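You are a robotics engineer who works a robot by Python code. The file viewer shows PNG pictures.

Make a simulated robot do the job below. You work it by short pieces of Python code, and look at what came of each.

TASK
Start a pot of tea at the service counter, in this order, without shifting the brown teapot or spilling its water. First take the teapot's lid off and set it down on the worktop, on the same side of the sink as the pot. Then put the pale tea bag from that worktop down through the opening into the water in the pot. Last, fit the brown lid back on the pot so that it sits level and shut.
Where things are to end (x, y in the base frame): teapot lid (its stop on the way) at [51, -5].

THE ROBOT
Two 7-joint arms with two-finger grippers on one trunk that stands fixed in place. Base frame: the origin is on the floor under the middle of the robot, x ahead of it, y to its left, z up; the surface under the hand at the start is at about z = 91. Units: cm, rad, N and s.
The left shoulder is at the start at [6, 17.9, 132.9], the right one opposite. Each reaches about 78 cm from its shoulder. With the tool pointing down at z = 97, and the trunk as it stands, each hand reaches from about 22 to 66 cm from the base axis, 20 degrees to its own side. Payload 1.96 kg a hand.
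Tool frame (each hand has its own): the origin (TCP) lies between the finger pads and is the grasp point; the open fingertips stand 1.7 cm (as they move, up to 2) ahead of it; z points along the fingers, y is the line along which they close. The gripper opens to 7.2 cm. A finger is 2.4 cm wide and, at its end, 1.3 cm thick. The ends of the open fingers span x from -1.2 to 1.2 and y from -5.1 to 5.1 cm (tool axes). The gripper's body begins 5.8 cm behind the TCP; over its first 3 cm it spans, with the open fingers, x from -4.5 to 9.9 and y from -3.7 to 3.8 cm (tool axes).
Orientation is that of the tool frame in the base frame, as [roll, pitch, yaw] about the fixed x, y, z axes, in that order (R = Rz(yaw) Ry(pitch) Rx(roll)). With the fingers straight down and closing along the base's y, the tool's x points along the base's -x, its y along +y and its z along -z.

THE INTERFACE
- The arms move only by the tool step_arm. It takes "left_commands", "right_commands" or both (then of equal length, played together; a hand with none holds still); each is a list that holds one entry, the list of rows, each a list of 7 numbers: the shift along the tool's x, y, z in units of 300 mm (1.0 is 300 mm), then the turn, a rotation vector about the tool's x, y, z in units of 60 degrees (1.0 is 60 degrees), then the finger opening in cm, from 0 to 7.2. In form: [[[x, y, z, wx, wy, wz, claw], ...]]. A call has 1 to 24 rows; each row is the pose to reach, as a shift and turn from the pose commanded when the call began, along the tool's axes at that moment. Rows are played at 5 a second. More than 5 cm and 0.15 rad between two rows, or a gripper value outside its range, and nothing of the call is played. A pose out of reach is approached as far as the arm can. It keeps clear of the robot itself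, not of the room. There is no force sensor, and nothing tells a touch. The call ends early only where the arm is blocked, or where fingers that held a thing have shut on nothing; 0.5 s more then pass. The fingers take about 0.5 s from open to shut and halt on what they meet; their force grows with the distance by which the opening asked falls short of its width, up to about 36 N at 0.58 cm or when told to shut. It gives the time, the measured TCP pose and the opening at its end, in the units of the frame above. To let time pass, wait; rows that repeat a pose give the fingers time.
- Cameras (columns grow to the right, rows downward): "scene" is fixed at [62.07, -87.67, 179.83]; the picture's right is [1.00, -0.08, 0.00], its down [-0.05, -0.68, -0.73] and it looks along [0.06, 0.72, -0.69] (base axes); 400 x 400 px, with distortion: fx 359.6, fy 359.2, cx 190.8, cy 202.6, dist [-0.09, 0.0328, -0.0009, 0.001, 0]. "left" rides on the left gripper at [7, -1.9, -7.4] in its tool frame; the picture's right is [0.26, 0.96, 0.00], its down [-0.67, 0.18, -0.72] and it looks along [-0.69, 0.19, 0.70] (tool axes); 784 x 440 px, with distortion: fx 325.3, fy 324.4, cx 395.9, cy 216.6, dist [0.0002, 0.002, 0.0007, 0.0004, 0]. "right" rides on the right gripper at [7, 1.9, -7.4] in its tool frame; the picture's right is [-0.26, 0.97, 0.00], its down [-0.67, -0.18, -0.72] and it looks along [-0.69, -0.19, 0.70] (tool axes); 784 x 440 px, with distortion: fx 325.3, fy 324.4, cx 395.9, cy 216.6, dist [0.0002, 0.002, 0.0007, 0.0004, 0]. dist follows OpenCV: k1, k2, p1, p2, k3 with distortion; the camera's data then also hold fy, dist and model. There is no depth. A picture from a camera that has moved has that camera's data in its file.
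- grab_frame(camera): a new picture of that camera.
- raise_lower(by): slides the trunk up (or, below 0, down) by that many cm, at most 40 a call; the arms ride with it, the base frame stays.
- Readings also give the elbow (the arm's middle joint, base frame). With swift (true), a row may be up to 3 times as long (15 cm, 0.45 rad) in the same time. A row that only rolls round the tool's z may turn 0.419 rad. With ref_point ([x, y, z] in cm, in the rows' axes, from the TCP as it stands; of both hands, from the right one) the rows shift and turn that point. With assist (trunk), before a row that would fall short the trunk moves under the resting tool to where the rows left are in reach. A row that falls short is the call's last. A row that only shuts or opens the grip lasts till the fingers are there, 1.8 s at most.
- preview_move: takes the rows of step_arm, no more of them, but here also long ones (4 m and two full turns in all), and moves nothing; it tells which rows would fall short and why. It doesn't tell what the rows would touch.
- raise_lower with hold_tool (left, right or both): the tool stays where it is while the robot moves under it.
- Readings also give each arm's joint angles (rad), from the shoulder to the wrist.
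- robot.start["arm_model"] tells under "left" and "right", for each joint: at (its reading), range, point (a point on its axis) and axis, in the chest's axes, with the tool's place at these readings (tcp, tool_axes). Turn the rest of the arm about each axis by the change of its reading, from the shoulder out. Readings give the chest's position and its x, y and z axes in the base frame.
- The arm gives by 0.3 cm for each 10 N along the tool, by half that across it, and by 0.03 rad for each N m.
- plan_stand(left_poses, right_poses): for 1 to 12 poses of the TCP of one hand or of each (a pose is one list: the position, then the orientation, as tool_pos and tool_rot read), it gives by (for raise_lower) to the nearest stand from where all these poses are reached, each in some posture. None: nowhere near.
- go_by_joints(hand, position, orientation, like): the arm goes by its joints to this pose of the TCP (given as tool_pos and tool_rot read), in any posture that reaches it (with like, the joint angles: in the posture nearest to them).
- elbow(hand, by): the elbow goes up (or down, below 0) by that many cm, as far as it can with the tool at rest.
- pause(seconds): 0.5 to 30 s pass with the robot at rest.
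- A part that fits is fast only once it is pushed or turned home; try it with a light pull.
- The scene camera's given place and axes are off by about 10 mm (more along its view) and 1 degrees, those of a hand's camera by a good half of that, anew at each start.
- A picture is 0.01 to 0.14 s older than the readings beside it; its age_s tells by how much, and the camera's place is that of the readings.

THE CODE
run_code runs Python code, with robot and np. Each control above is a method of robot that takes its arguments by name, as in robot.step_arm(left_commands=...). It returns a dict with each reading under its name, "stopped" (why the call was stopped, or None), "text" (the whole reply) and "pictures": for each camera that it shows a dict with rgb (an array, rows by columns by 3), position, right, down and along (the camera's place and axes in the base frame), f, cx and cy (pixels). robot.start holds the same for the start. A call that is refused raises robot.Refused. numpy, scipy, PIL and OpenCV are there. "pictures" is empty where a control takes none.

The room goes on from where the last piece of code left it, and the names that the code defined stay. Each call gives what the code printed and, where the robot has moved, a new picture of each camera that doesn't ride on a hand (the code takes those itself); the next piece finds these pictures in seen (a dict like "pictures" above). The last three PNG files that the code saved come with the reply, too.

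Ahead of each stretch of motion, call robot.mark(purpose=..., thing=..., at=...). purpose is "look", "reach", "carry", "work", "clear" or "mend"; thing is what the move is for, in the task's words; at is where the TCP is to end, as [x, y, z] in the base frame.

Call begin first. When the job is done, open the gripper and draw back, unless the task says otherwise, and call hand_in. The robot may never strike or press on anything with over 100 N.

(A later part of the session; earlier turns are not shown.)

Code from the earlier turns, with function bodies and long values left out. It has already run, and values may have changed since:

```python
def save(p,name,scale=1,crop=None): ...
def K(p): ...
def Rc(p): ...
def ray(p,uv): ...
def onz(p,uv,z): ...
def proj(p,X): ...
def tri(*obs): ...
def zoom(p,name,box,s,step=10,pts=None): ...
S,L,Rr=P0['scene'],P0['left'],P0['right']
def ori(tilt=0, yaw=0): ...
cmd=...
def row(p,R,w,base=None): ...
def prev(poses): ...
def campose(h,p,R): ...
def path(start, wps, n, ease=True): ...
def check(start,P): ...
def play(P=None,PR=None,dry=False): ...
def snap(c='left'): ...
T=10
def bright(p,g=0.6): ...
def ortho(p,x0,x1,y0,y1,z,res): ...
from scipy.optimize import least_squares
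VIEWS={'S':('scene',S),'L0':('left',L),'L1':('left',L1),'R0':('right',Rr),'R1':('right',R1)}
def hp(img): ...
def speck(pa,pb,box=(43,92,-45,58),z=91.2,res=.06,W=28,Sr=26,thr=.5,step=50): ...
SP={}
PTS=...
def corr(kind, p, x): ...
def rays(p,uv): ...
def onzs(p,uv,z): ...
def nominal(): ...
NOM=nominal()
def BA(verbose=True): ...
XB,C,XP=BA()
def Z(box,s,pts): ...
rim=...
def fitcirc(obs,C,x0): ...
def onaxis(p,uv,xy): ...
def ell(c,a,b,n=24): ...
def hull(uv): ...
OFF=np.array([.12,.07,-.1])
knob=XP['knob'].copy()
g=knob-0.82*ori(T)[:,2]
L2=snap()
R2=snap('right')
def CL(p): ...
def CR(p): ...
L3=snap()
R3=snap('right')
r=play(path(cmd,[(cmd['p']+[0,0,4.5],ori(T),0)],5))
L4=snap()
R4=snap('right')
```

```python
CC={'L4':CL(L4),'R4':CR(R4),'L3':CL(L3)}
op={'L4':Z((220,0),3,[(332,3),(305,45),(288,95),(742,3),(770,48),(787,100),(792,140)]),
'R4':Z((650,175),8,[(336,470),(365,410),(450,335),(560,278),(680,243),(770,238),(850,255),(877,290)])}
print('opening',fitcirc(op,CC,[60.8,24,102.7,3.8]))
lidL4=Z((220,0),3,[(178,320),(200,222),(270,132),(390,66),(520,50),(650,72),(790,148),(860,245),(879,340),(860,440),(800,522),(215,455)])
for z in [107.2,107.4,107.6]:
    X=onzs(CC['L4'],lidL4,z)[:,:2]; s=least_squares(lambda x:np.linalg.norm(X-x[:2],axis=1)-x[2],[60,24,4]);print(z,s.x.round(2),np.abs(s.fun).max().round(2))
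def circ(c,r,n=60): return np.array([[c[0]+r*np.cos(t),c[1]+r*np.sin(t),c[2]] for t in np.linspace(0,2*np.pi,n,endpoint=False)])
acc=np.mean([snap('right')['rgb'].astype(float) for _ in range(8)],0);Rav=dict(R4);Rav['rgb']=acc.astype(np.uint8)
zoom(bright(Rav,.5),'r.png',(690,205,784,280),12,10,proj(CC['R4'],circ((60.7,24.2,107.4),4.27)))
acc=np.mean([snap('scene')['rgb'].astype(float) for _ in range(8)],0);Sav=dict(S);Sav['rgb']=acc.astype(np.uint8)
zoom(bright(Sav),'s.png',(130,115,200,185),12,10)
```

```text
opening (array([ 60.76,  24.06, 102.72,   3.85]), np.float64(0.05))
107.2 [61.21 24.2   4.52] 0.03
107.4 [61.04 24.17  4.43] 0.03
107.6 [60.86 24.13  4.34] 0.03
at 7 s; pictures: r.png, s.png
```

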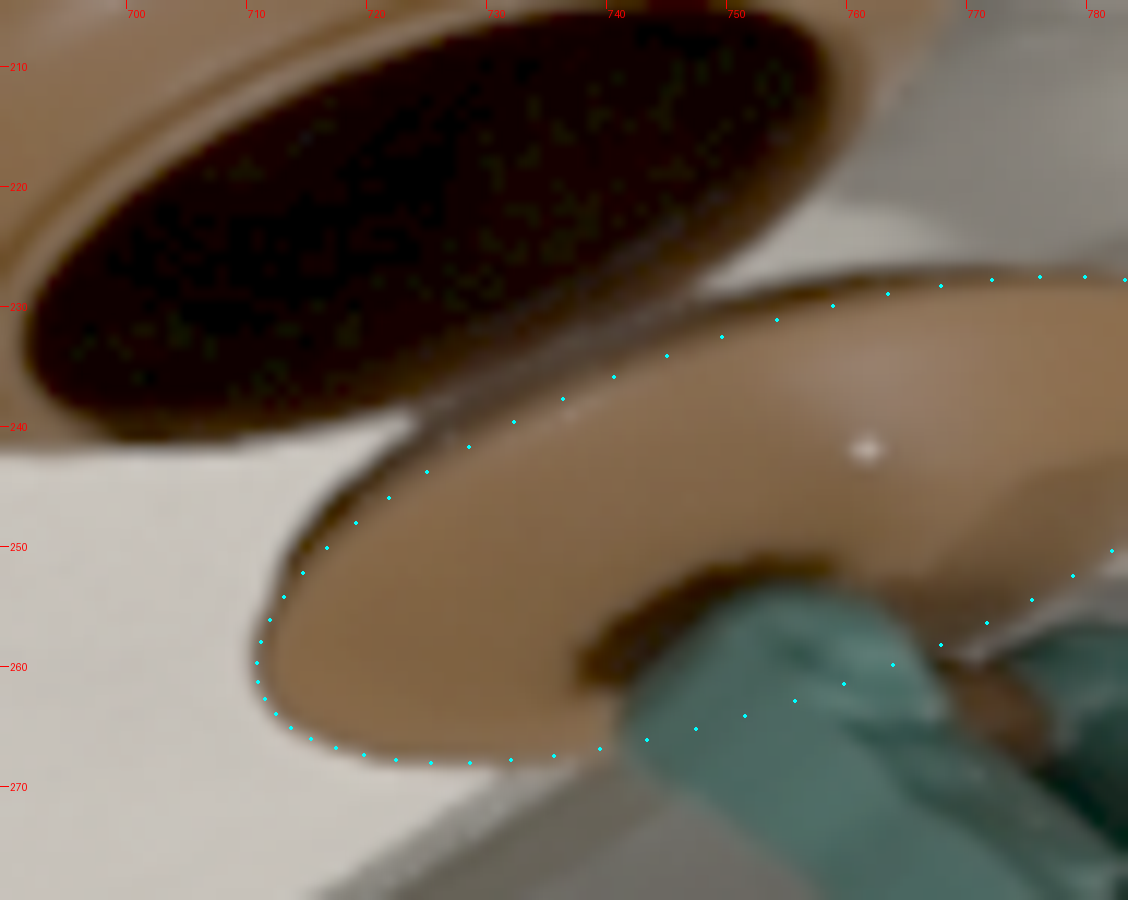

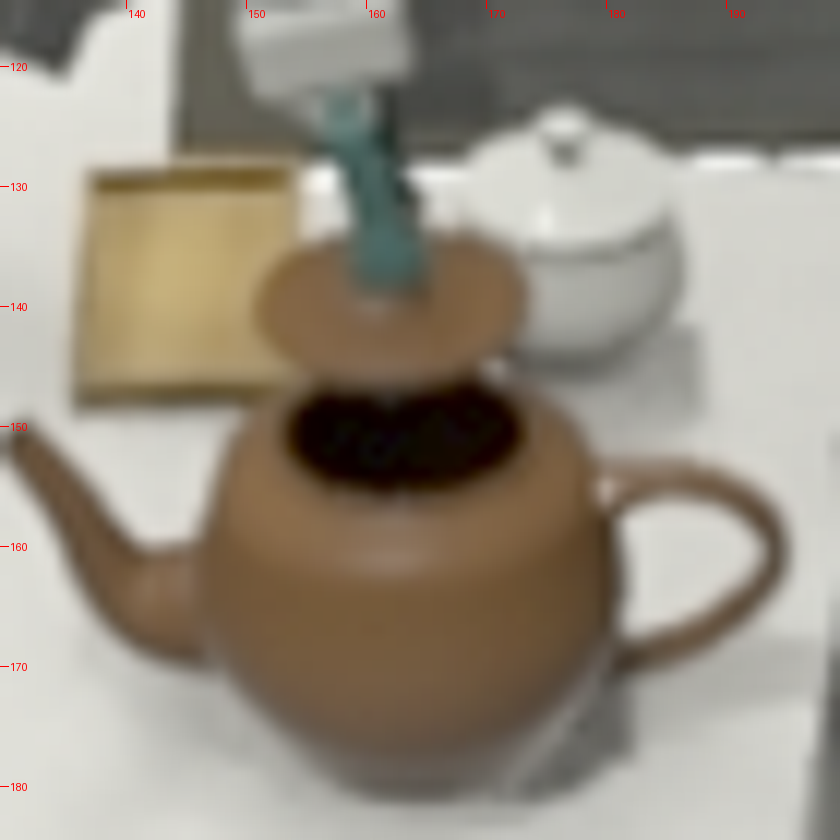

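```python
fl=[(714,249.3),(718,244),(723.5,239.5),(750,229.1),(757,227.6),(765,226.6)]
for z in [106.2,106.4,106.5,106.6,106.8]:
    print(z,np.linalg.norm(onzs(CC['R4'],fl,z)[:,:2]-[60.7,24.2],axis=1).round(2))
VIEWS['L2']=('left',L2);VIEWS['L4']=('left',L4)
PTS['knob']['L2']=(391,189)
for a,b in [('L0','L2'),('L1','L2'),('L2','L4'),('L2','R0')]:
    SP[a,b]=speck(VIEWS[a][1],VIEWS[b][1],thr=.4,step=40);print(a,b,len(SP[a,b]))
XB,C,XP=BA()
rim['L2']=Z((220,20),3,[(182,270),(197,175),(250,92),(330,35),(700,30),(780,85),(850,175),(878,280)])
print(fitcirc(rim,C,[60.8,24,103,4]))
print(fitcirc({k:rim[k] for k in ['L0','L1','L2']},C,[60.8,24,103,4]))
```

```text
106.2 [3.28 3.18 3.15 2.91 2.99 3.14]
106.4 [3.45 3.47 3.5  3.25 3.27 3.34]
106.5 [3.56 3.62 3.68 3.43 3.43 3.46]
106.6 [3.67 3.78 3.85 3.6  3.58 3.58]
106.8 [3.91 4.1  4.22 3.96 3.91 3.84]
L0 L2 22
L1 L2 30
L2 L4 31
L2 R0 4
cost 33.42231294153463 841
left [ 0.114  0.029  0.086 -0.    -0.002 -0.   ] [0.227 0.22  0.198 0.001 0.002 0.002]
right [-0.116 -0.198 -0.08   0.002 -0.     0.001]
scene [ 0.013 -0.141 -0.109 -0.005 -0.002 -0.001]
table 91.14814345894766 0.2458709542370038
knob [ 60.82  24.1  105.54]
d1 [77.01 26.95 92.95]
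d2 [76.97 32.98 92.96]
d3 [79.03 32.99 93.27]
d4 [79.43 27.   93.04]
sugar [ 66.74  45.98 100.08]
tray [57.05 42.54 92.6 ]
spout [ 48.63  25.   102.47]
b1 [54.54  2.32 91.46]
b2 [53.83  7.03 91.69]
b3 [59.26  7.72 91.7 ]
b4 [59.99  2.91 91.54]
[array([ 0.72, -2.23, -1.95]), array([-0.66, -2.17, -2.13]), array([ 0.78, -2.94, -2.07]), array([-0.7 , -2.94, -2.13])]
(array([ 60.81,  24.09, 102.93,   4.28]), np.float64(0.11))
(array([ 60.81,  24.1 , 102.95,   4.29]), np.float64(0.04))
at 7 s; pictures: none, as the robot has not moved
```

```python
OFF=np.array([.1,.1,-.13])
stop=np.array([50.92,-5.05,97.4])
robot.mark(purpose='carry',thing="teapot's lid",at=[50.9,-5,95.5])
r=play(path(cmd,[((56.5,11.5,109.5),ori(T),0),((51.8,-2.6,102.5),ori(T),0),(stop+OFF,ori(T),0)],14))
L5=snap();R5=snap('right');r5=r
save(L5,'l.png',1.5);save(R5,'r.png',1.5)
```

```text
L step (np.float64(3.64), 0)
stopped None t 10.3 L [50.64, -4.97, 97.39] [3.138, 0.171, -3.139] 2.0 [-0.56, 1.196, -0.082, 1.335, -0.035, 0.463, 0.571] chest [0.28, -0.17, 132.99]
at 10 s; pictures: scene, l.png, r.png
```

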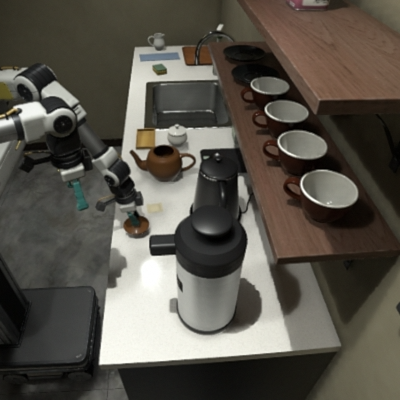

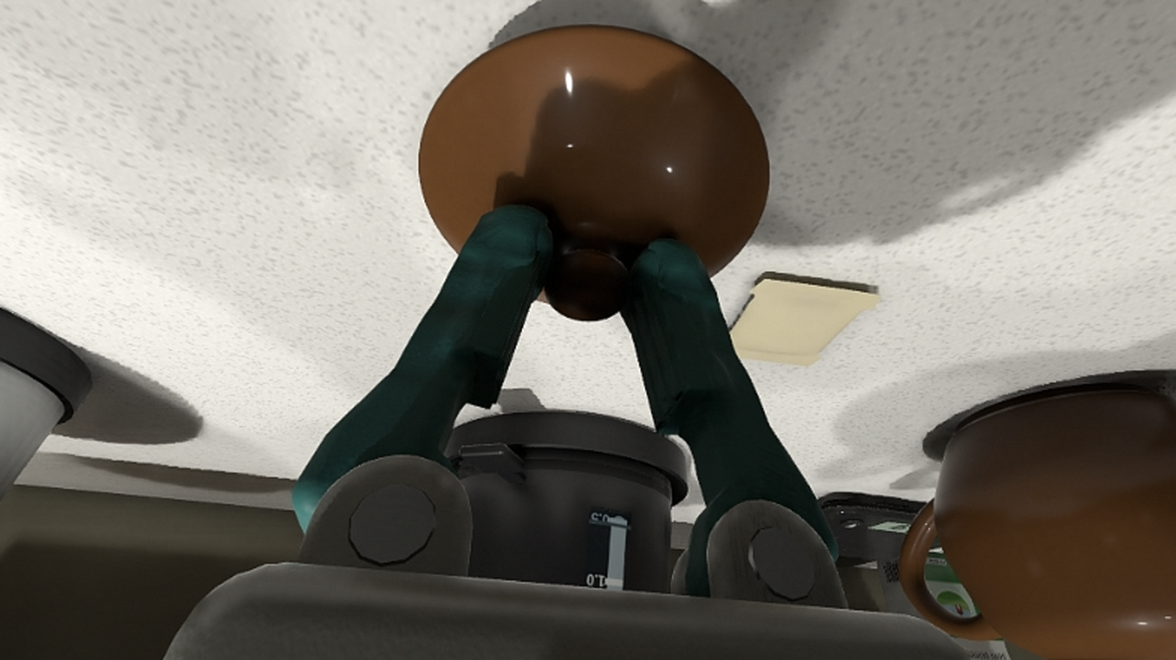

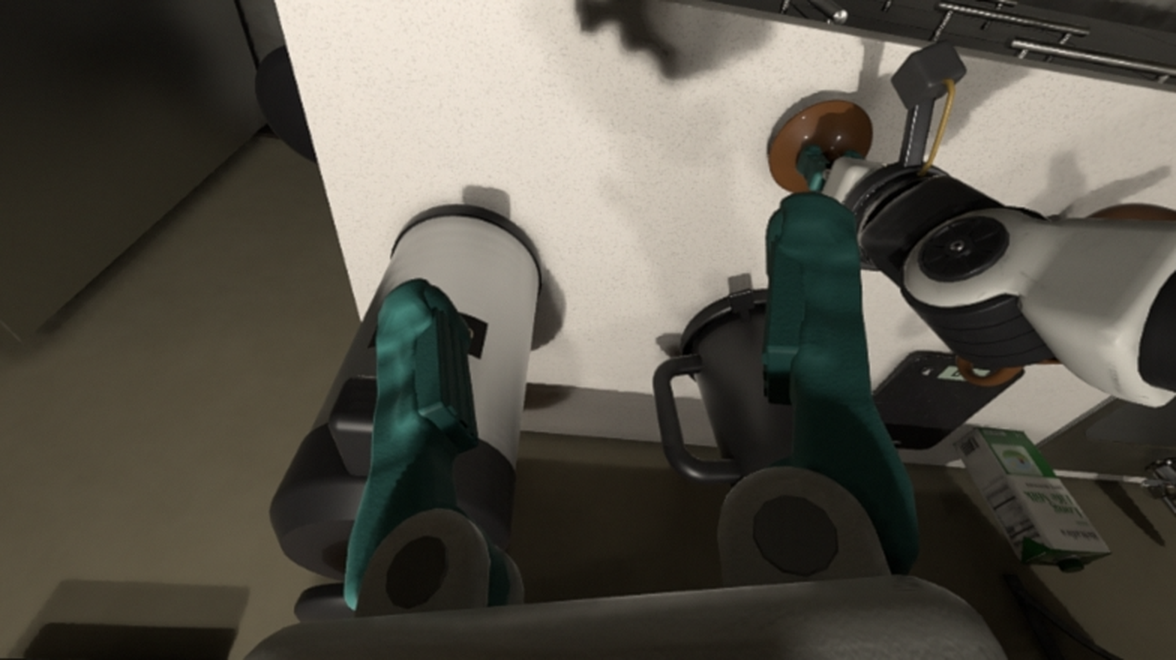

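```python
VIEWS['L5']=('left',L5)
for a,b in [('L0','L5'),('R0','L5'),('R1','L5')]:
    SP[a,b]=speck(VIEWS[a][1],VIEWS[b][1],thr=.4,step=40);print(a,b,len(SP[a,b]))
XB,C,XP=BA()
zoom(L5,'l.png',(475,165,605,255),9,10,proj(C['L5'],[XP[k] for k in ['b1','b2','b3','b4']]))
```

```text
L0 L5 13
R0 L5 44
R1 L5 70
cost 39.21944724809114 1101
left [ 0.18   0.014  0.127  0.    -0.    -0.001] [0.195 0.209 0.188 0.001 0.002 0.001]
right [-0.082 -0.219 -0.128  0.001  0.001 -0.   ]
scene [-0.004 -0.14  -0.115 -0.004 -0.002 -0.002]
table 91.12241152284075 0.22104168967815677
knob [ 60.83  24.13 105.51]
d1 [77.03 26.96 92.93]
d2 [77.   32.98 92.93]
d3 [79.06 32.99 93.24]
d4 [79.45 27.   93.01]
sugar [ 66.77  46.   100.05]
tray [57.09 42.57 92.57]
spout [ 48.64  25.04 102.43]
b1 [54.52  2.34 91.43]
b2 [53.81  7.06 91.67]
b3 [59.25  7.74 91.67]
b4 [59.98  2.92 91.51]
[array([ 0.91, -2.16, -2.08]), array([-0.43, -2.11, -2.25]), array([ 0.97, -2.85, -2.19]), array([-0.47, -2.85, -2.25])]
at 10 s; pictures: l.png
```

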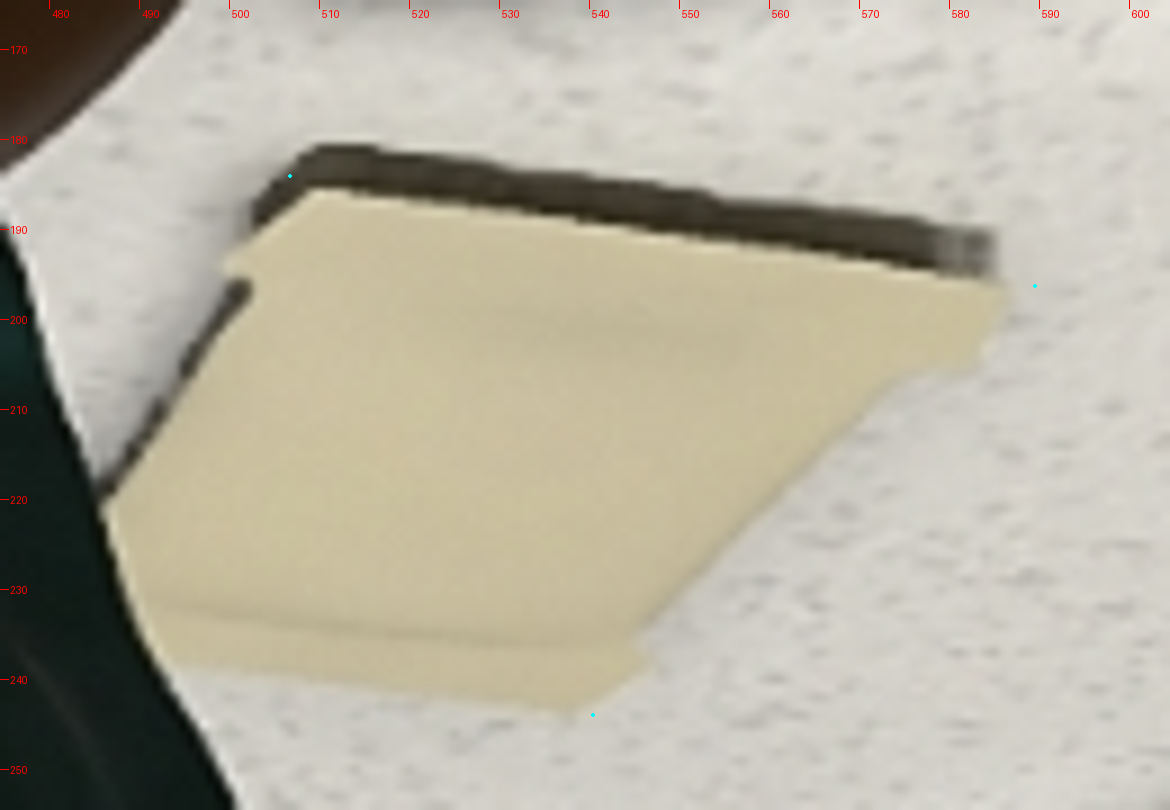

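```python
r=play(path(cmd,[(cmd['p']+[.2,0,-1.95],ori(T),0)],4))
L6=snap();R6=snap('right');r6=r
save(L6,'l.png',1.5);zoom(R6,'r.png',(495,50,615,145),8)
print(L6['position']-L5['position'])
```

```text
L step (np.float64(0.61), 0)
stopped None t 11.5 L [51.23, -5.2, 95.42] [3.14, 0.171, -3.139] 2.0 [-0.555, 1.267, -0.079, 1.267, -0.033, 0.459, 0.569] chest [0.26, -0.16, 133.0]
[ 0.35 -0.03 -2.09]
at 12 s; pictures: scene, l.png, r.png
```

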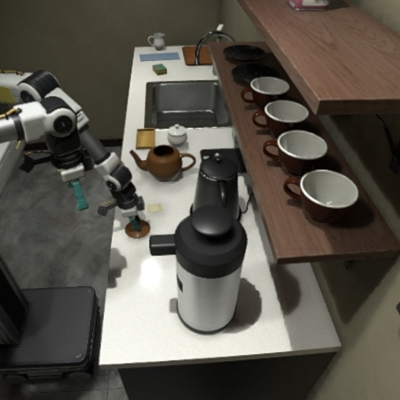

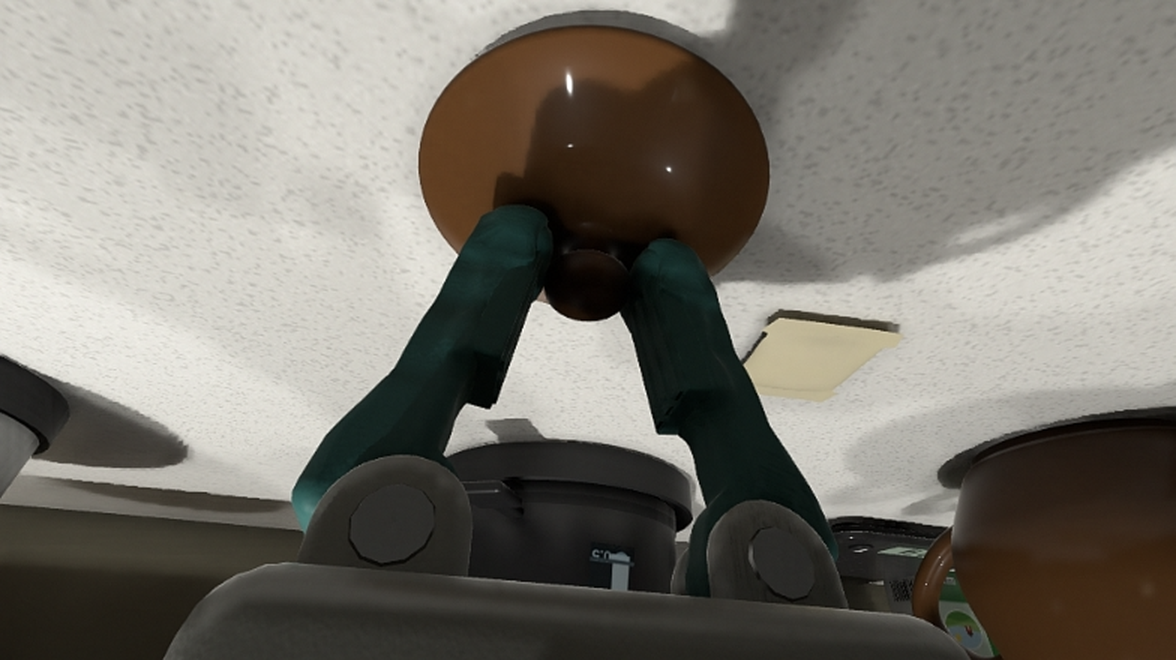

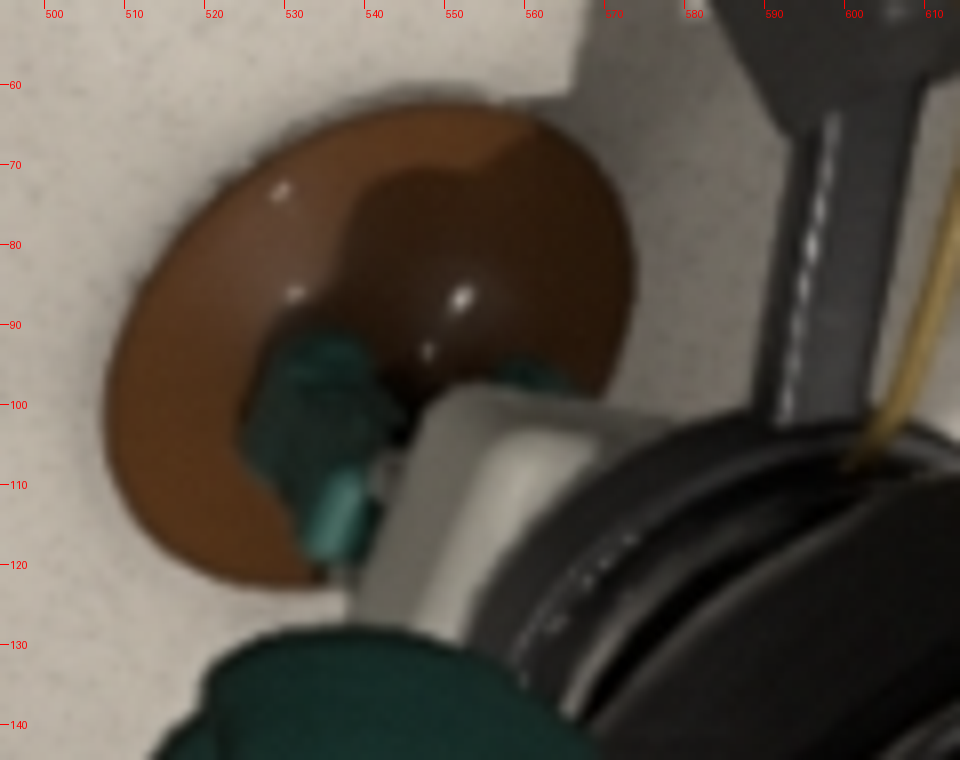

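```python
def edge_top(p,cols=range(380,410)):
    im=p['rgb'].astype(float);v=[]
    for c in cols:
        s=(im[8:30,c,2]);s=(s-s[-6:].mean())/(s[2:5].mean()-s[-6:].mean());
        k=np.argmax((s<.5)&(np.arange(len(s))>4));v.append(8+k-1+(s[k-1]-.5)/(s[k-1]-s[k]))
    return np.mean(v)
print(edge_top(L4),edge_top(L5),edge_top(L6))
VIEWS['L6']=('left',L6)
for a,b in [('L5','L6'),('R1','L6')]:
    SP[a,b]=speck(VIEWS[a][1],VIEWS[b][1],thr=.4,step=40);print(a,b,len(SP[a,b]))
PTS['b1']['L5']=(509,185.3);PTS['b2']['L5']=(587,195.7);PTS['b3']['L5']=(539,243.8)
XB,C,XP=BA()
print(C['L6']['position']-C['L5']['position'],C['L6']['position'],XB[-12:].round(3))
zoom(L6,'l.png',(485,190,615,280),9,10,proj(C['L6'],[XP[k] for k in ['b1','b2','b3','b4']]))
```

```text
14.758654200284104 15.895196228972369 16.174621303067376
L5 L6 61
R1 L6 59
cost 48.0606528367546 1353
left [ 0.19   0.002  0.102 -0.    -0.001 -0.   ] [0.189 0.206 0.185 0.001 0.002 0.001]
right [-0.103 -0.233 -0.117  0.001  0.     0.   ]
scene [ 0.004 -0.13  -0.121 -0.004 -0.002 -0.001]
table 91.08761268054425 0.21617599788148426
knob [ 60.82  24.15 105.49]
d1 [77.02 27.   92.89]
d2 [76.98 33.03 92.9 ]
d3 [79.05 33.04 93.21]
d4 [79.44 27.04 92.98]
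sugar [ 66.74  46.05 100.03]
tray [57.05 42.61 92.54]
spout [ 48.61  25.06 102.41]
b1 [54.47  2.41 91.49]
b2 [53.86  7.02 91.55]
b3 [59.28  7.72 91.6 ]
b4 [59.97  2.93 91.47]
[array([ 0.98, -2.14, -2.12]), array([-0.35, -2.09, -2.29]), array([ 1.04, -2.83, -2.23]), array([-0.39, -2.83, -2.29])]
[ 0.23826348 -0.05776101 -1.9091971 ] [ 42.86967067  -6.83806262 101.54824054] [ 0.012 -0.039  0.116  0.     0.001  0.     0.007  0.044 -0.082  0.
 -0.001 -0.001]
at 12 s; pictures: l.png
```

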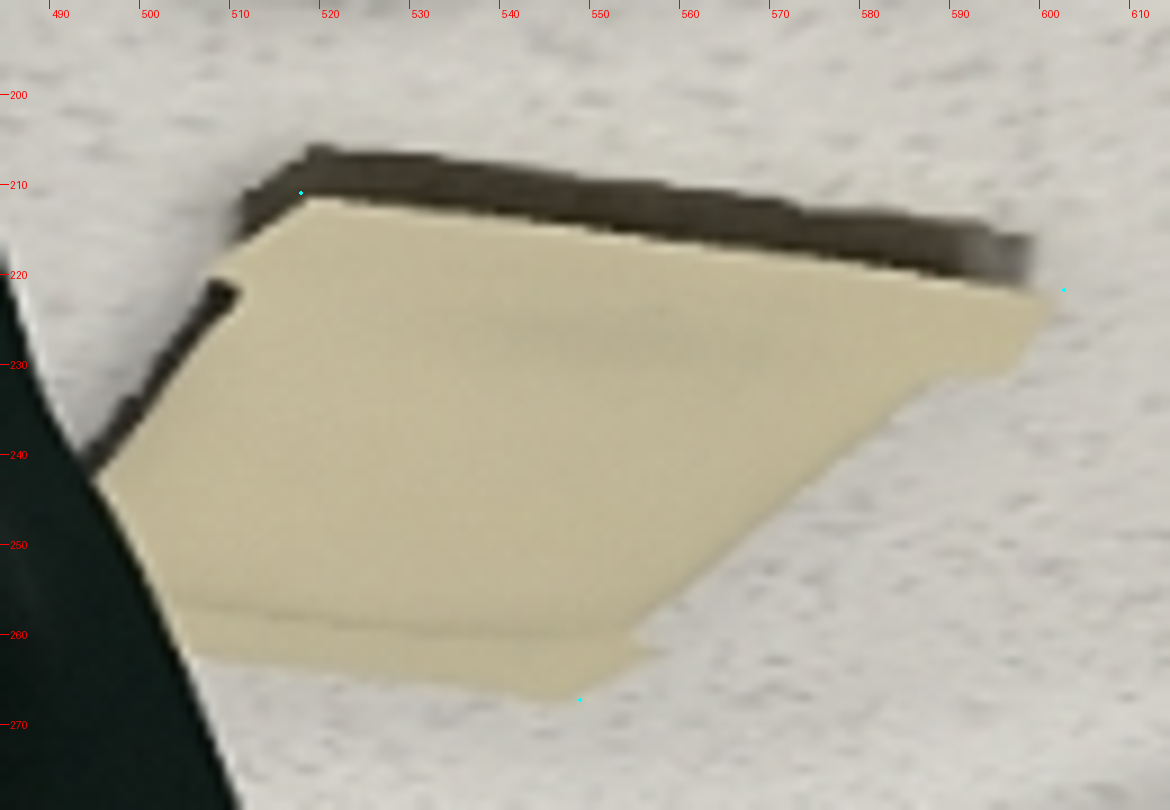

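```python
SET1=dict(p=cmd['p'].copy(),R=cmd['R'].copy())
robot.mark(purpose='clear',thing="teapot's lid",at=[51,-5,95.5])
r=play([(cmd['p'],cmd['R'],3.6)])
L7=snap();R7=snap('right')
print(edge_top(L6),edge_top(L7))
save(L7,'l0.png',1.5)
bag=np.mean([XP[k] for k in ['b1','b2','b3','b4']],0);print(bag)
BY=7.2
ux=np.array([np.cos(np.radians(BY)),np.sin(np.radians(BY)),0])
gb=bag+0.5*ux;gb[2]=93.05
if r and r['left_width']>3.2:
    robot.mark(purpose='reach',thing="tea bag",at=gb.round(1).tolist())
    r=play(path(cmd,[(cmd['p']+[0,0.2,3.4],ori(T-1),4.2),((55.6,1.8,99),ori(3,5),5.4),(gb+OFF+[0,0,2.8],ori(0,BY),5.8)],9))
    L8=snap();R8=snap('right');r8=r
    save(L8,'l.png',1.5);save(R8,'r.png',1.5)
```

```text
L step (0, 0)
stopped None t 12.3 L [50.93, -5.09, 95.42] [3.14, 0.17, -3.139] 3.58 [-0.555, 1.265, -0.079, 1.271, -0.033, 0.457, 0.569] chest [0.28, -0.17, 132.99]
16.174621303067376 18.661244478423757
[56.89329047  5.01945842 91.52984278]
L step (np.float64(3.09), 0.042)
stopped None t 14.5 L [57.28, 5.23, 95.92] [-3.139, -0.001, -3.017] 5.79 [-0.246, 1.421, -0.012, 0.895, 0.017, 0.824, 0.356] chest [0.36, -0.12, 133.06]
at 15 s; pictures: scene, l0.png, l.png, r.png
```

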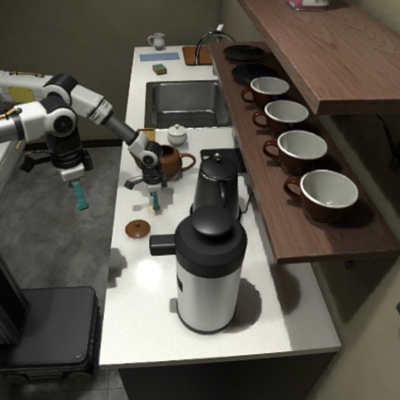

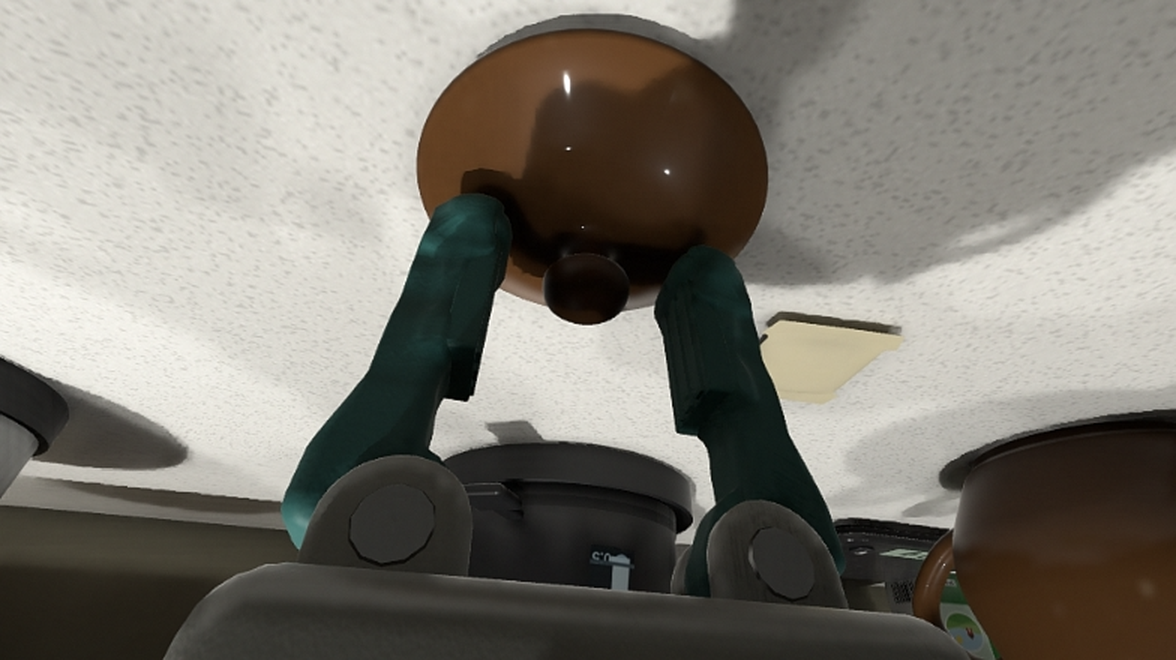

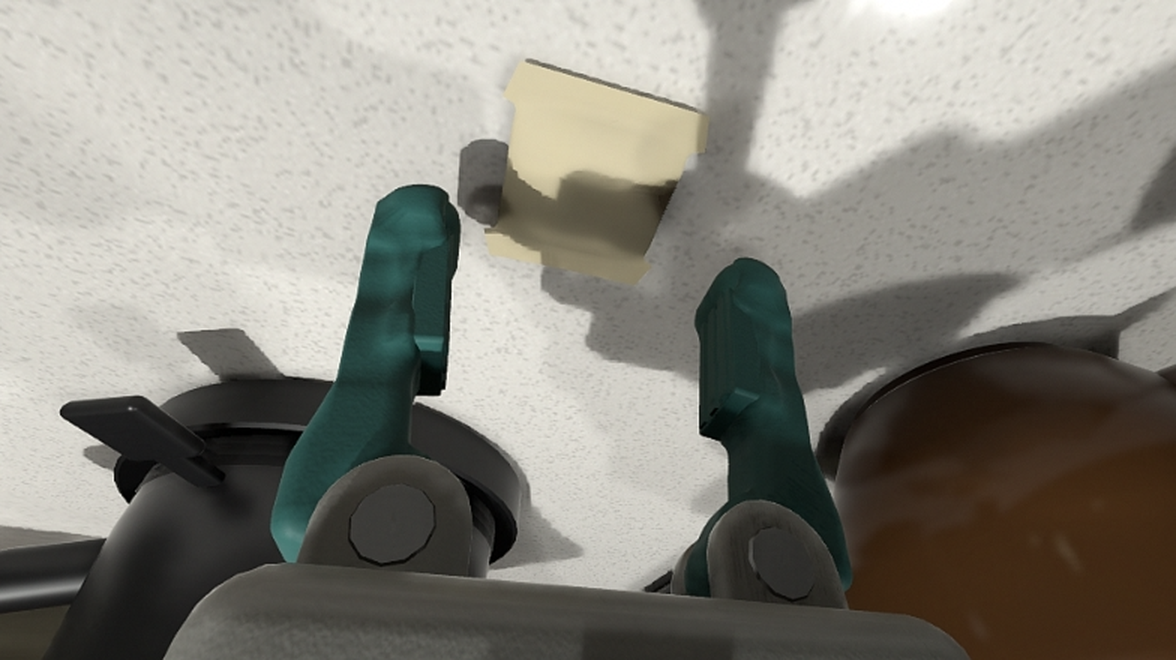

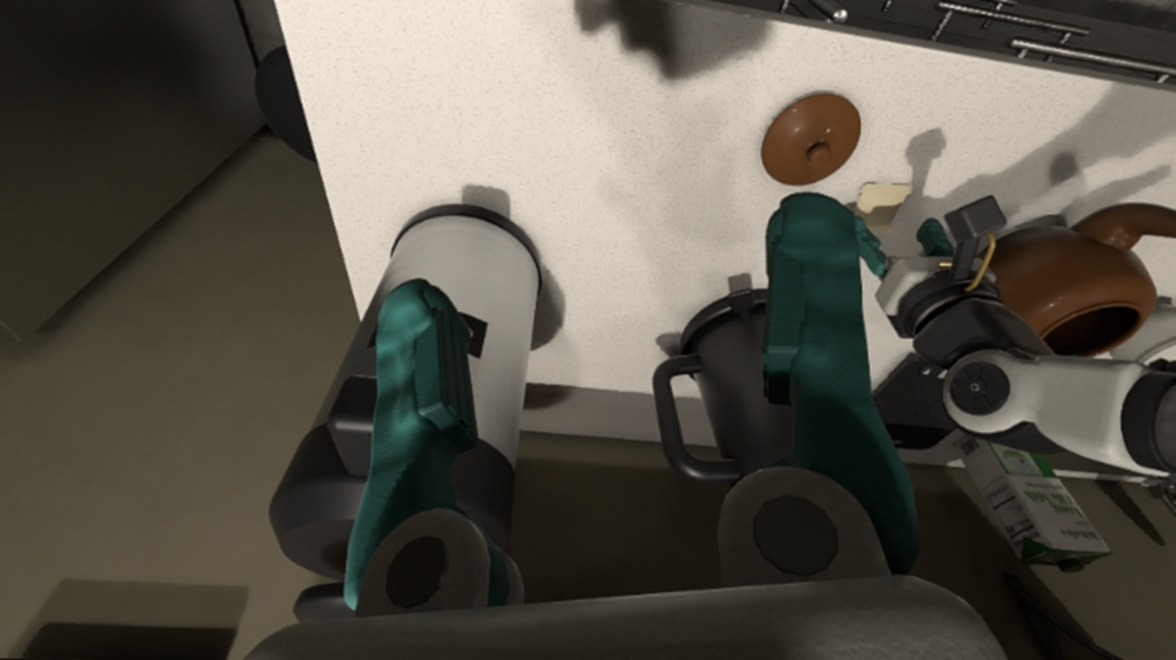

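```python
VIEWS['L8']=('left',L8)
for a,b in [('L6','L8'),('R1','L8'),('L0','L8')]:
    SP[a,b]=speck(VIEWS[a][1],VIEWS[b][1],thr=.4,step=40);print(a,b,len(SP[a,b]))
XB,C,XP=BA()
zoom(L8,'l.png',(300,25,490,200),6,10,proj(C['L8'],[XP[k] for k in ['b1','b2','b3','b4']]))
zoom(bright(L8,.5),'r.png',(225,110,545,310),4,10)
```

```text
L6 L8 4
R1 L8 8
L0 L8 15
cost 52.38758357485535 1413
left [ 0.186 -0.06   0.037 -0.    -0.002 -0.   ] [0.179 0.188 0.171 0.001 0.002 0.001]
right [-0.118 -0.297 -0.147  0.001 -0.     0.001]
scene [-0.028 -0.126 -0.123 -0.004 -0.001 -0.001]
table 91.06921513831264 0.1964497519143125
knob [ 60.72  24.14 105.48]
d1 [76.92 27.   92.88]
d2 [76.88 33.03 92.88]
d3 [78.95 33.04 93.19]
d4 [79.34 27.05 92.96]
sugar [ 66.64  46.05 100.01]
tray [56.94 42.61 92.52]
spout [ 48.51  25.05 102.4 ]
b1 [54.38  2.41 91.47]
b2 [53.77  7.01 91.54]
b3 [59.19  7.72 91.58]
b4 [59.88  2.93 91.46]
[array([ 0.99, -2.17, -2.05]), array([-0.36, -2.12, -2.23]), array([ 1.05, -2.87, -2.17]), array([-0.39, -2.87, -2.23])]
at 15 s; pictures: l.png, r.png
```

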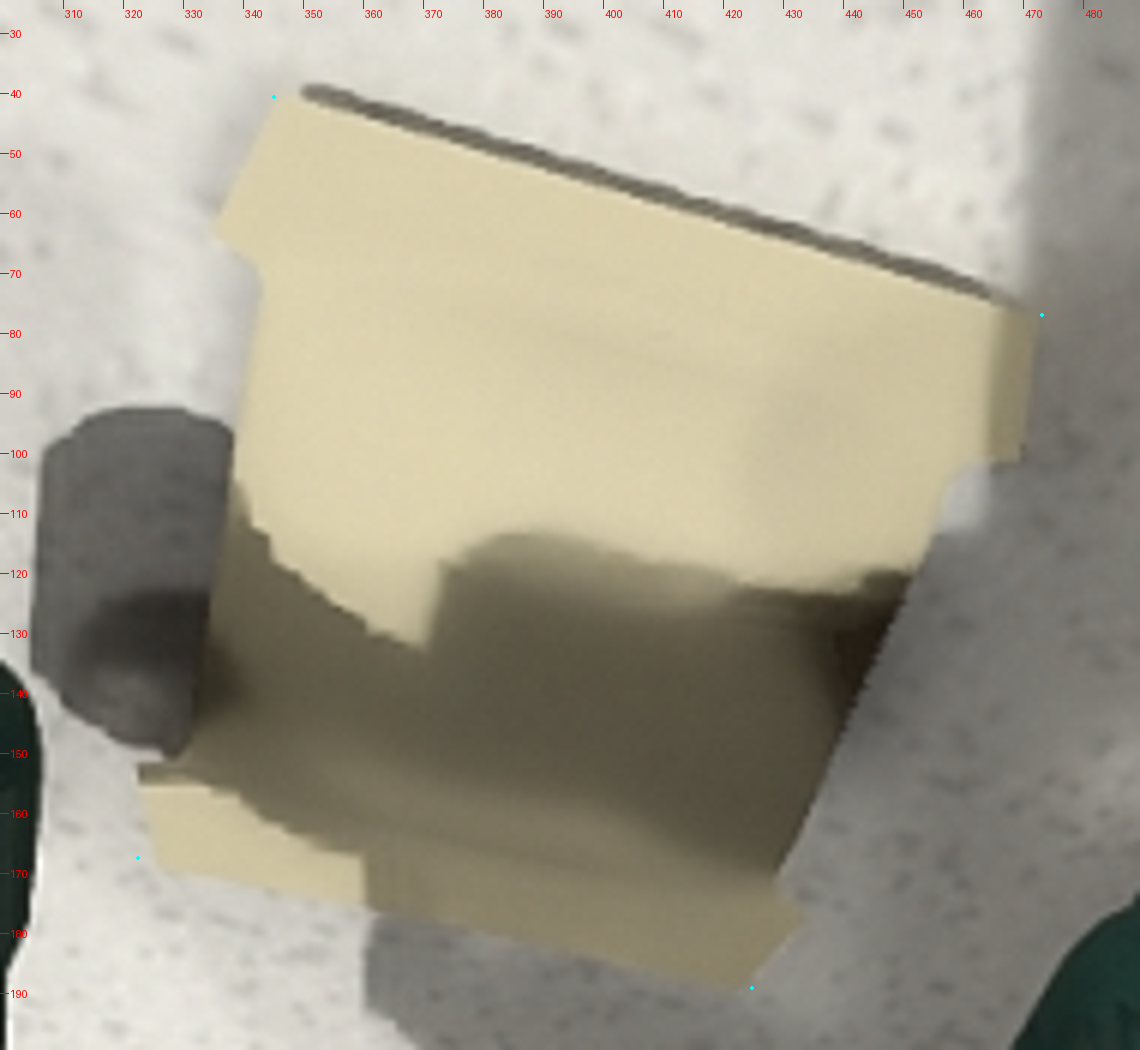

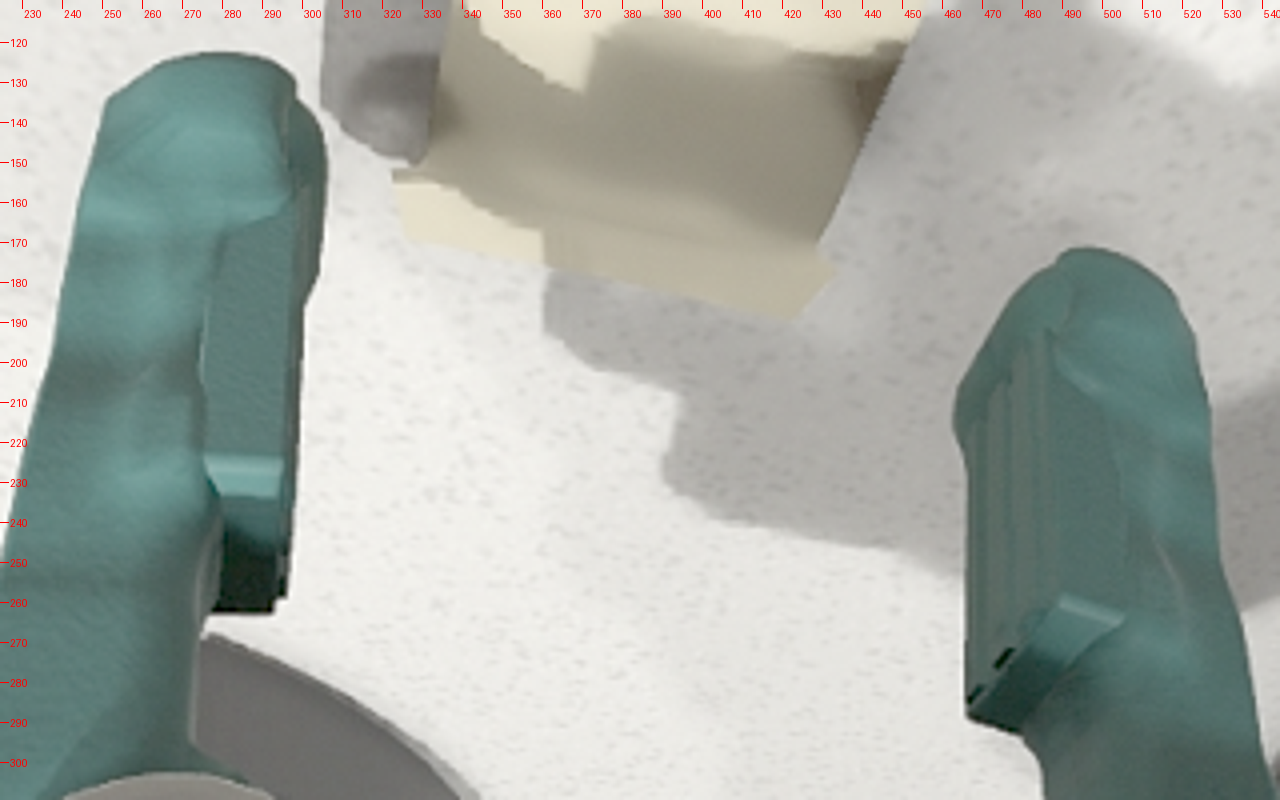

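```python
PTS['b1']['L8']=(345.3,40);PTS['b2']['L8']=(472.5,76.5);PTS['b3']['L8']=(423,189.5);PTS['b4']['L8']=(326.3,169)
def toolcam(xl): return corr(None,NOM,xl)
side=[(343,73),(331,146),(458,108),(429,170)]
Xs=onzs(C['L8'],side,91.5);print(Xs.round(2),np.linalg.norm(Xs[0]-Xs[2]),np.linalg.norm(Xs[1]-Xs[3]))
Xc=onzs(C['L8'],[PTS[k]['L8'] for k in ['b1','b2','b3','b4']],91.5);print(Xc.round(2),Xc.mean(0))
def intool(X,cam,q): return (np.atleast_2d(X)-cam['position'])@Rc(cam).T@Rc(q)+q['position']
for xl in [XB[:6],np.r_[0.11,0.0,0.06,XB[3:6]]]:
    q=toolcam(xl)
    print('cam',q['position'].round(2));print(intool(Xc,C['L8'],q).round(2),intool(Xc,C['L8'],q).mean(0).round(2))
    print('table',intool([57.3,5.1,91.07],C['L8'],q).round(2))
    o,d=ray(q,(391,189.3));print('knob in grip',(o+d*10.95).round(2))
    for ua,ub in [((298,133),(488,175)),((296.5,158),(487,191)),((294,223),(490.5,257.5)),((292.5,262),(466,288.5))]:
        o,d1=ray(q,ua);_,d2=ray(q,ub);o2=o*[1,-1,1];d2=d2*[1,-1,1]
        t=np.linalg.lstsq(np.c_[d1,-d2],o2-o,rcond=None)[0];print((o+d1*t[0]).round(2),(o2+d2*t[1]).round(2))
print(cmd['p'])
```

```text
[[55.43  2.63 91.5 ]
 [58.59  3.   91.5 ]
 [55.03  7.12 91.5 ]
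 [58.15  7.43 91.5 ]] 4.508074923344727 4.448587113527073
[[54.35  2.41 91.5 ]
 [53.77  6.99 91.5 ]
 [59.3   7.68 91.5 ]
 [59.86  3.11 91.5 ]] [56.82168019  5.04825028 91.5       ]
cam [ 7.11 -1.72 -7.36]
[[ 3.17 -2.39  4.48]
 [ 3.18  2.23  4.48]
 [-2.39  2.25  4.46]
 [-2.39 -2.36  4.46]] [ 0.39 -0.07  4.47]
table [[-0.09 -0.08  4.9 ]]
knob in grip [0.17 0.02 0.93]
[ 1.15 -3.21  1.5 ] [ 1.19 -3.21  1.53]
[ 0.93 -3.04  0.54] [ 1.13 -3.02  0.7 ]
[ 1.07 -2.56 -2.09] [ 1.07 -2.56 -2.08]
[-0.42 -2.51 -2.16] [-0.41 -2.51 -2.14]
cam [ 7.04 -1.78 -7.39]
[[ 3.09 -2.45  4.45]
 [ 3.1   2.17  4.45]
 [-2.47  2.19  4.43]
 [-2.47 -2.42  4.43]] [ 0.31 -0.13  4.44]
table [[-0.17 -0.14  4.87]]
knob in grip [ 0.1  -0.04  0.9 ]
[ 0.87 -3.32  1.77] [ 0.92 -3.32  1.8 ]
[ 0.65 -3.14  0.78] [ 0.85 -3.13  0.94]
[ 0.79 -2.64 -1.93] [ 0.79 -2.64 -1.93]
[-0.75 -2.59 -2.01] [-0.75 -2.59 -2.  ]
[57.48934782  5.18212504 95.72      ]
at 15 s; pictures: none, as the robot has not moved
```

```python
robot.mark(purpose='reach',thing="tea bag",at=[57.4,5.1,93.0])
tgt=cmd['p']+cmd['R']@np.array([-.1,-.08,2.86])
r=play(path(cmd,[(tgt,cmd['R'],5.8)],4))
L9=snap();save(L9,'l0.png',1.5)
r=play([(cmd['p'],cmd['R'],3.9)])
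L10=snap();R10=snap('right')
zoom(L10,'l.png',(240,70,540,300),4,10)
```

```text
L step (np.float64(0.89), 0)
stopped None t 15.7 L [57.54, 4.96, 92.99] [-3.141, 0.0, -3.016] 5.79 [-0.248, 1.545, -0.012, 0.754, 0.017, 0.841, 0.36] chest [0.35, -0.14, 133.06]
L step (0, 0)
stopped None t 16.7 L [57.53, 4.96, 92.99] [-3.141, -0.002, -3.016] 3.68 [-0.248, 1.546, -0.012, 0.75, 0.017, 0.843, 0.36] chest [0.34, -0.15, 133.06]
at 17 s; pictures: scene, l0.png, l.png
```

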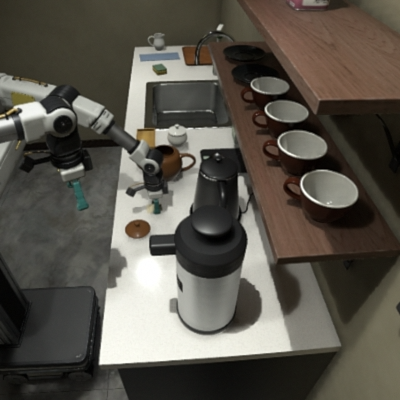

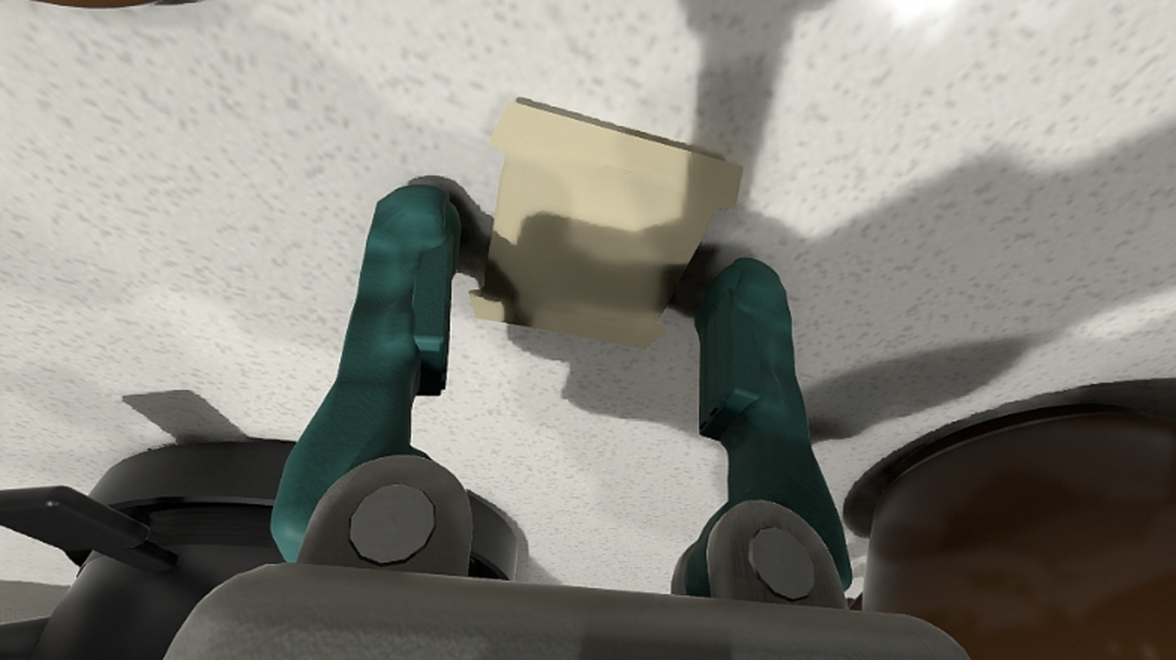

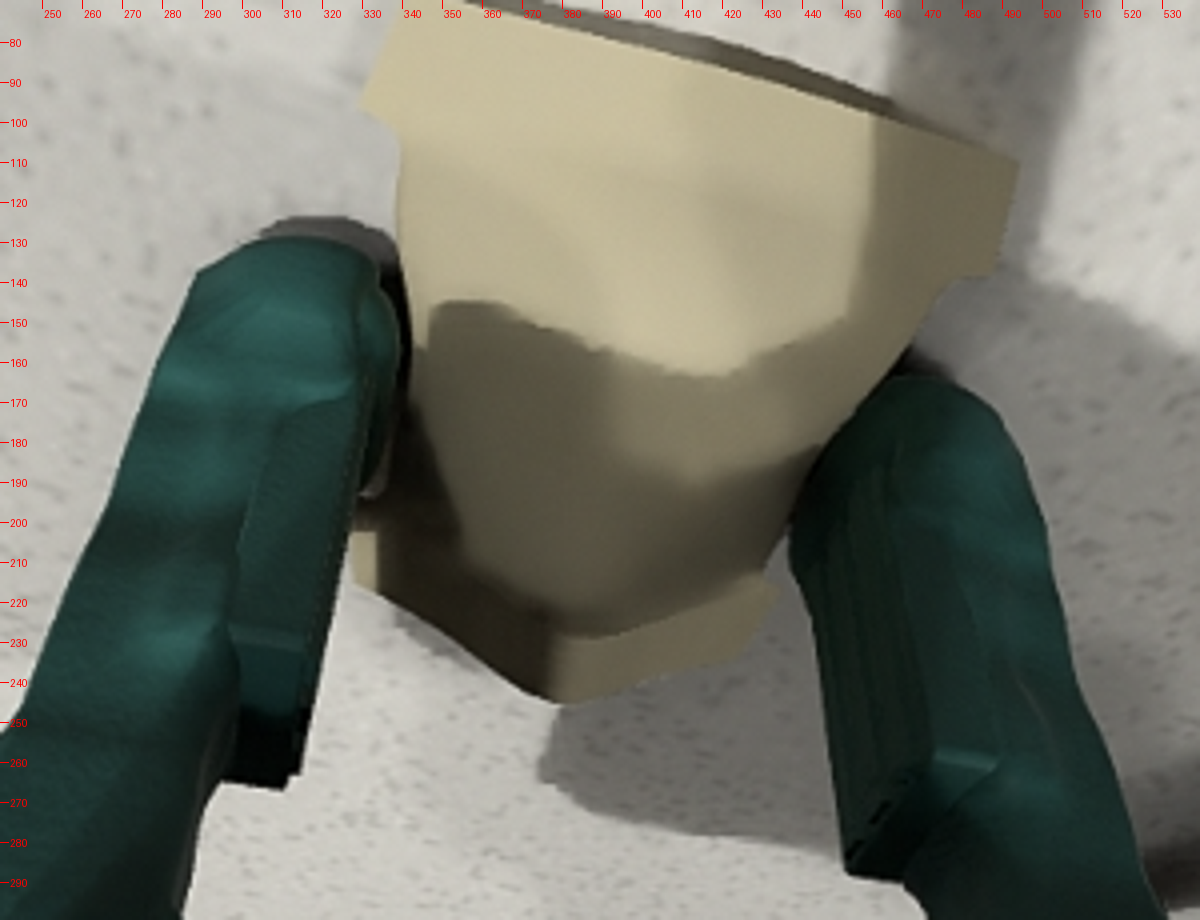

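```python
r=play([(cmd['p'],cmd['R'],w) for w in [3.0,2.3,1.7]])
L11=snap();R11=snap('right')
zoom(bright(L11,.8),'l.png',(240,50,540,300),4,10)
```

```text
L step (0, 0)
stopped None t 18.1 L [57.57, 4.98, 92.96] [3.138, 0.006, -3.017] 1.59 [-0.25, 1.545, -0.016, 0.756, 0.016, 0.836, 0.363] chest [0.34, -0.15, 133.05]
at 18 s; pictures: scene, l.png
```

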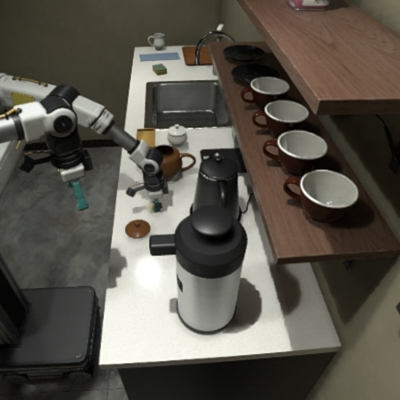

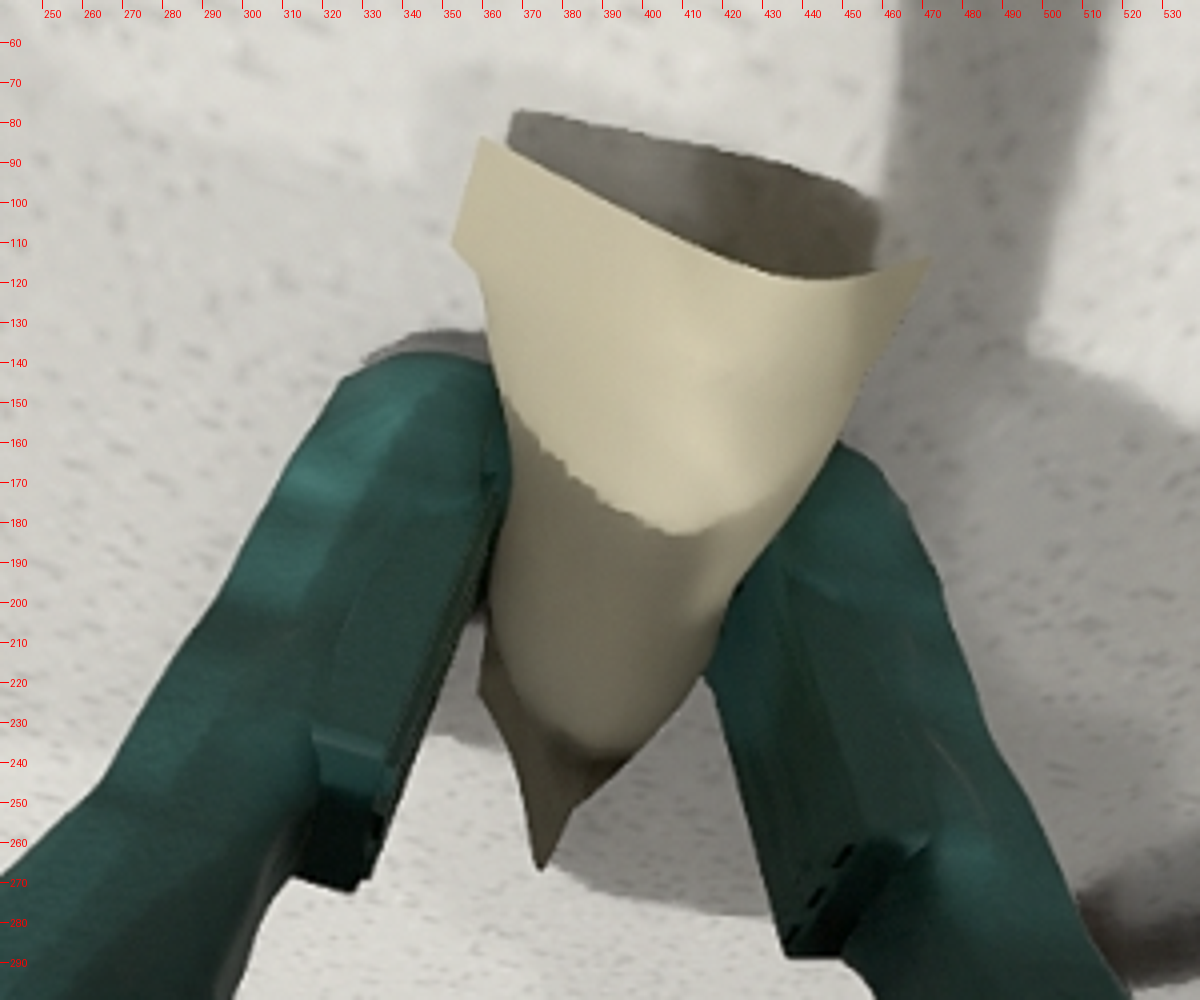

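```python
robot.mark(purpose='carry',thing="tea bag",at=[60.7,24.1,102.5])
p0=cmd['p'].copy()
st=dict(cmd);st['w']=1.3
r=play(path(st,[(p0+[0,0,2],ori(1,BY),1.3),(p0+[0,.8,6.5],ori(5,6),1.3)],5))
L12=snap();R12=snap('right')
zoom(bright(L12,.8),'l.png',(240,50,540,300),4,10);save(R12,'r.png',1.5)
```

```text
L step (np.float64(1.72), 0.027)
stopped None t 19.7 L [57.49, 5.81, 99.48] [-3.139, 0.087, -3.037] 1.31 [-0.255, 1.248, -0.03, 1.121, 0.0, 0.689, 0.349] chest [0.33, -0.13, 133.05]
at 20 s; pictures: scene, l.png, r.png
```

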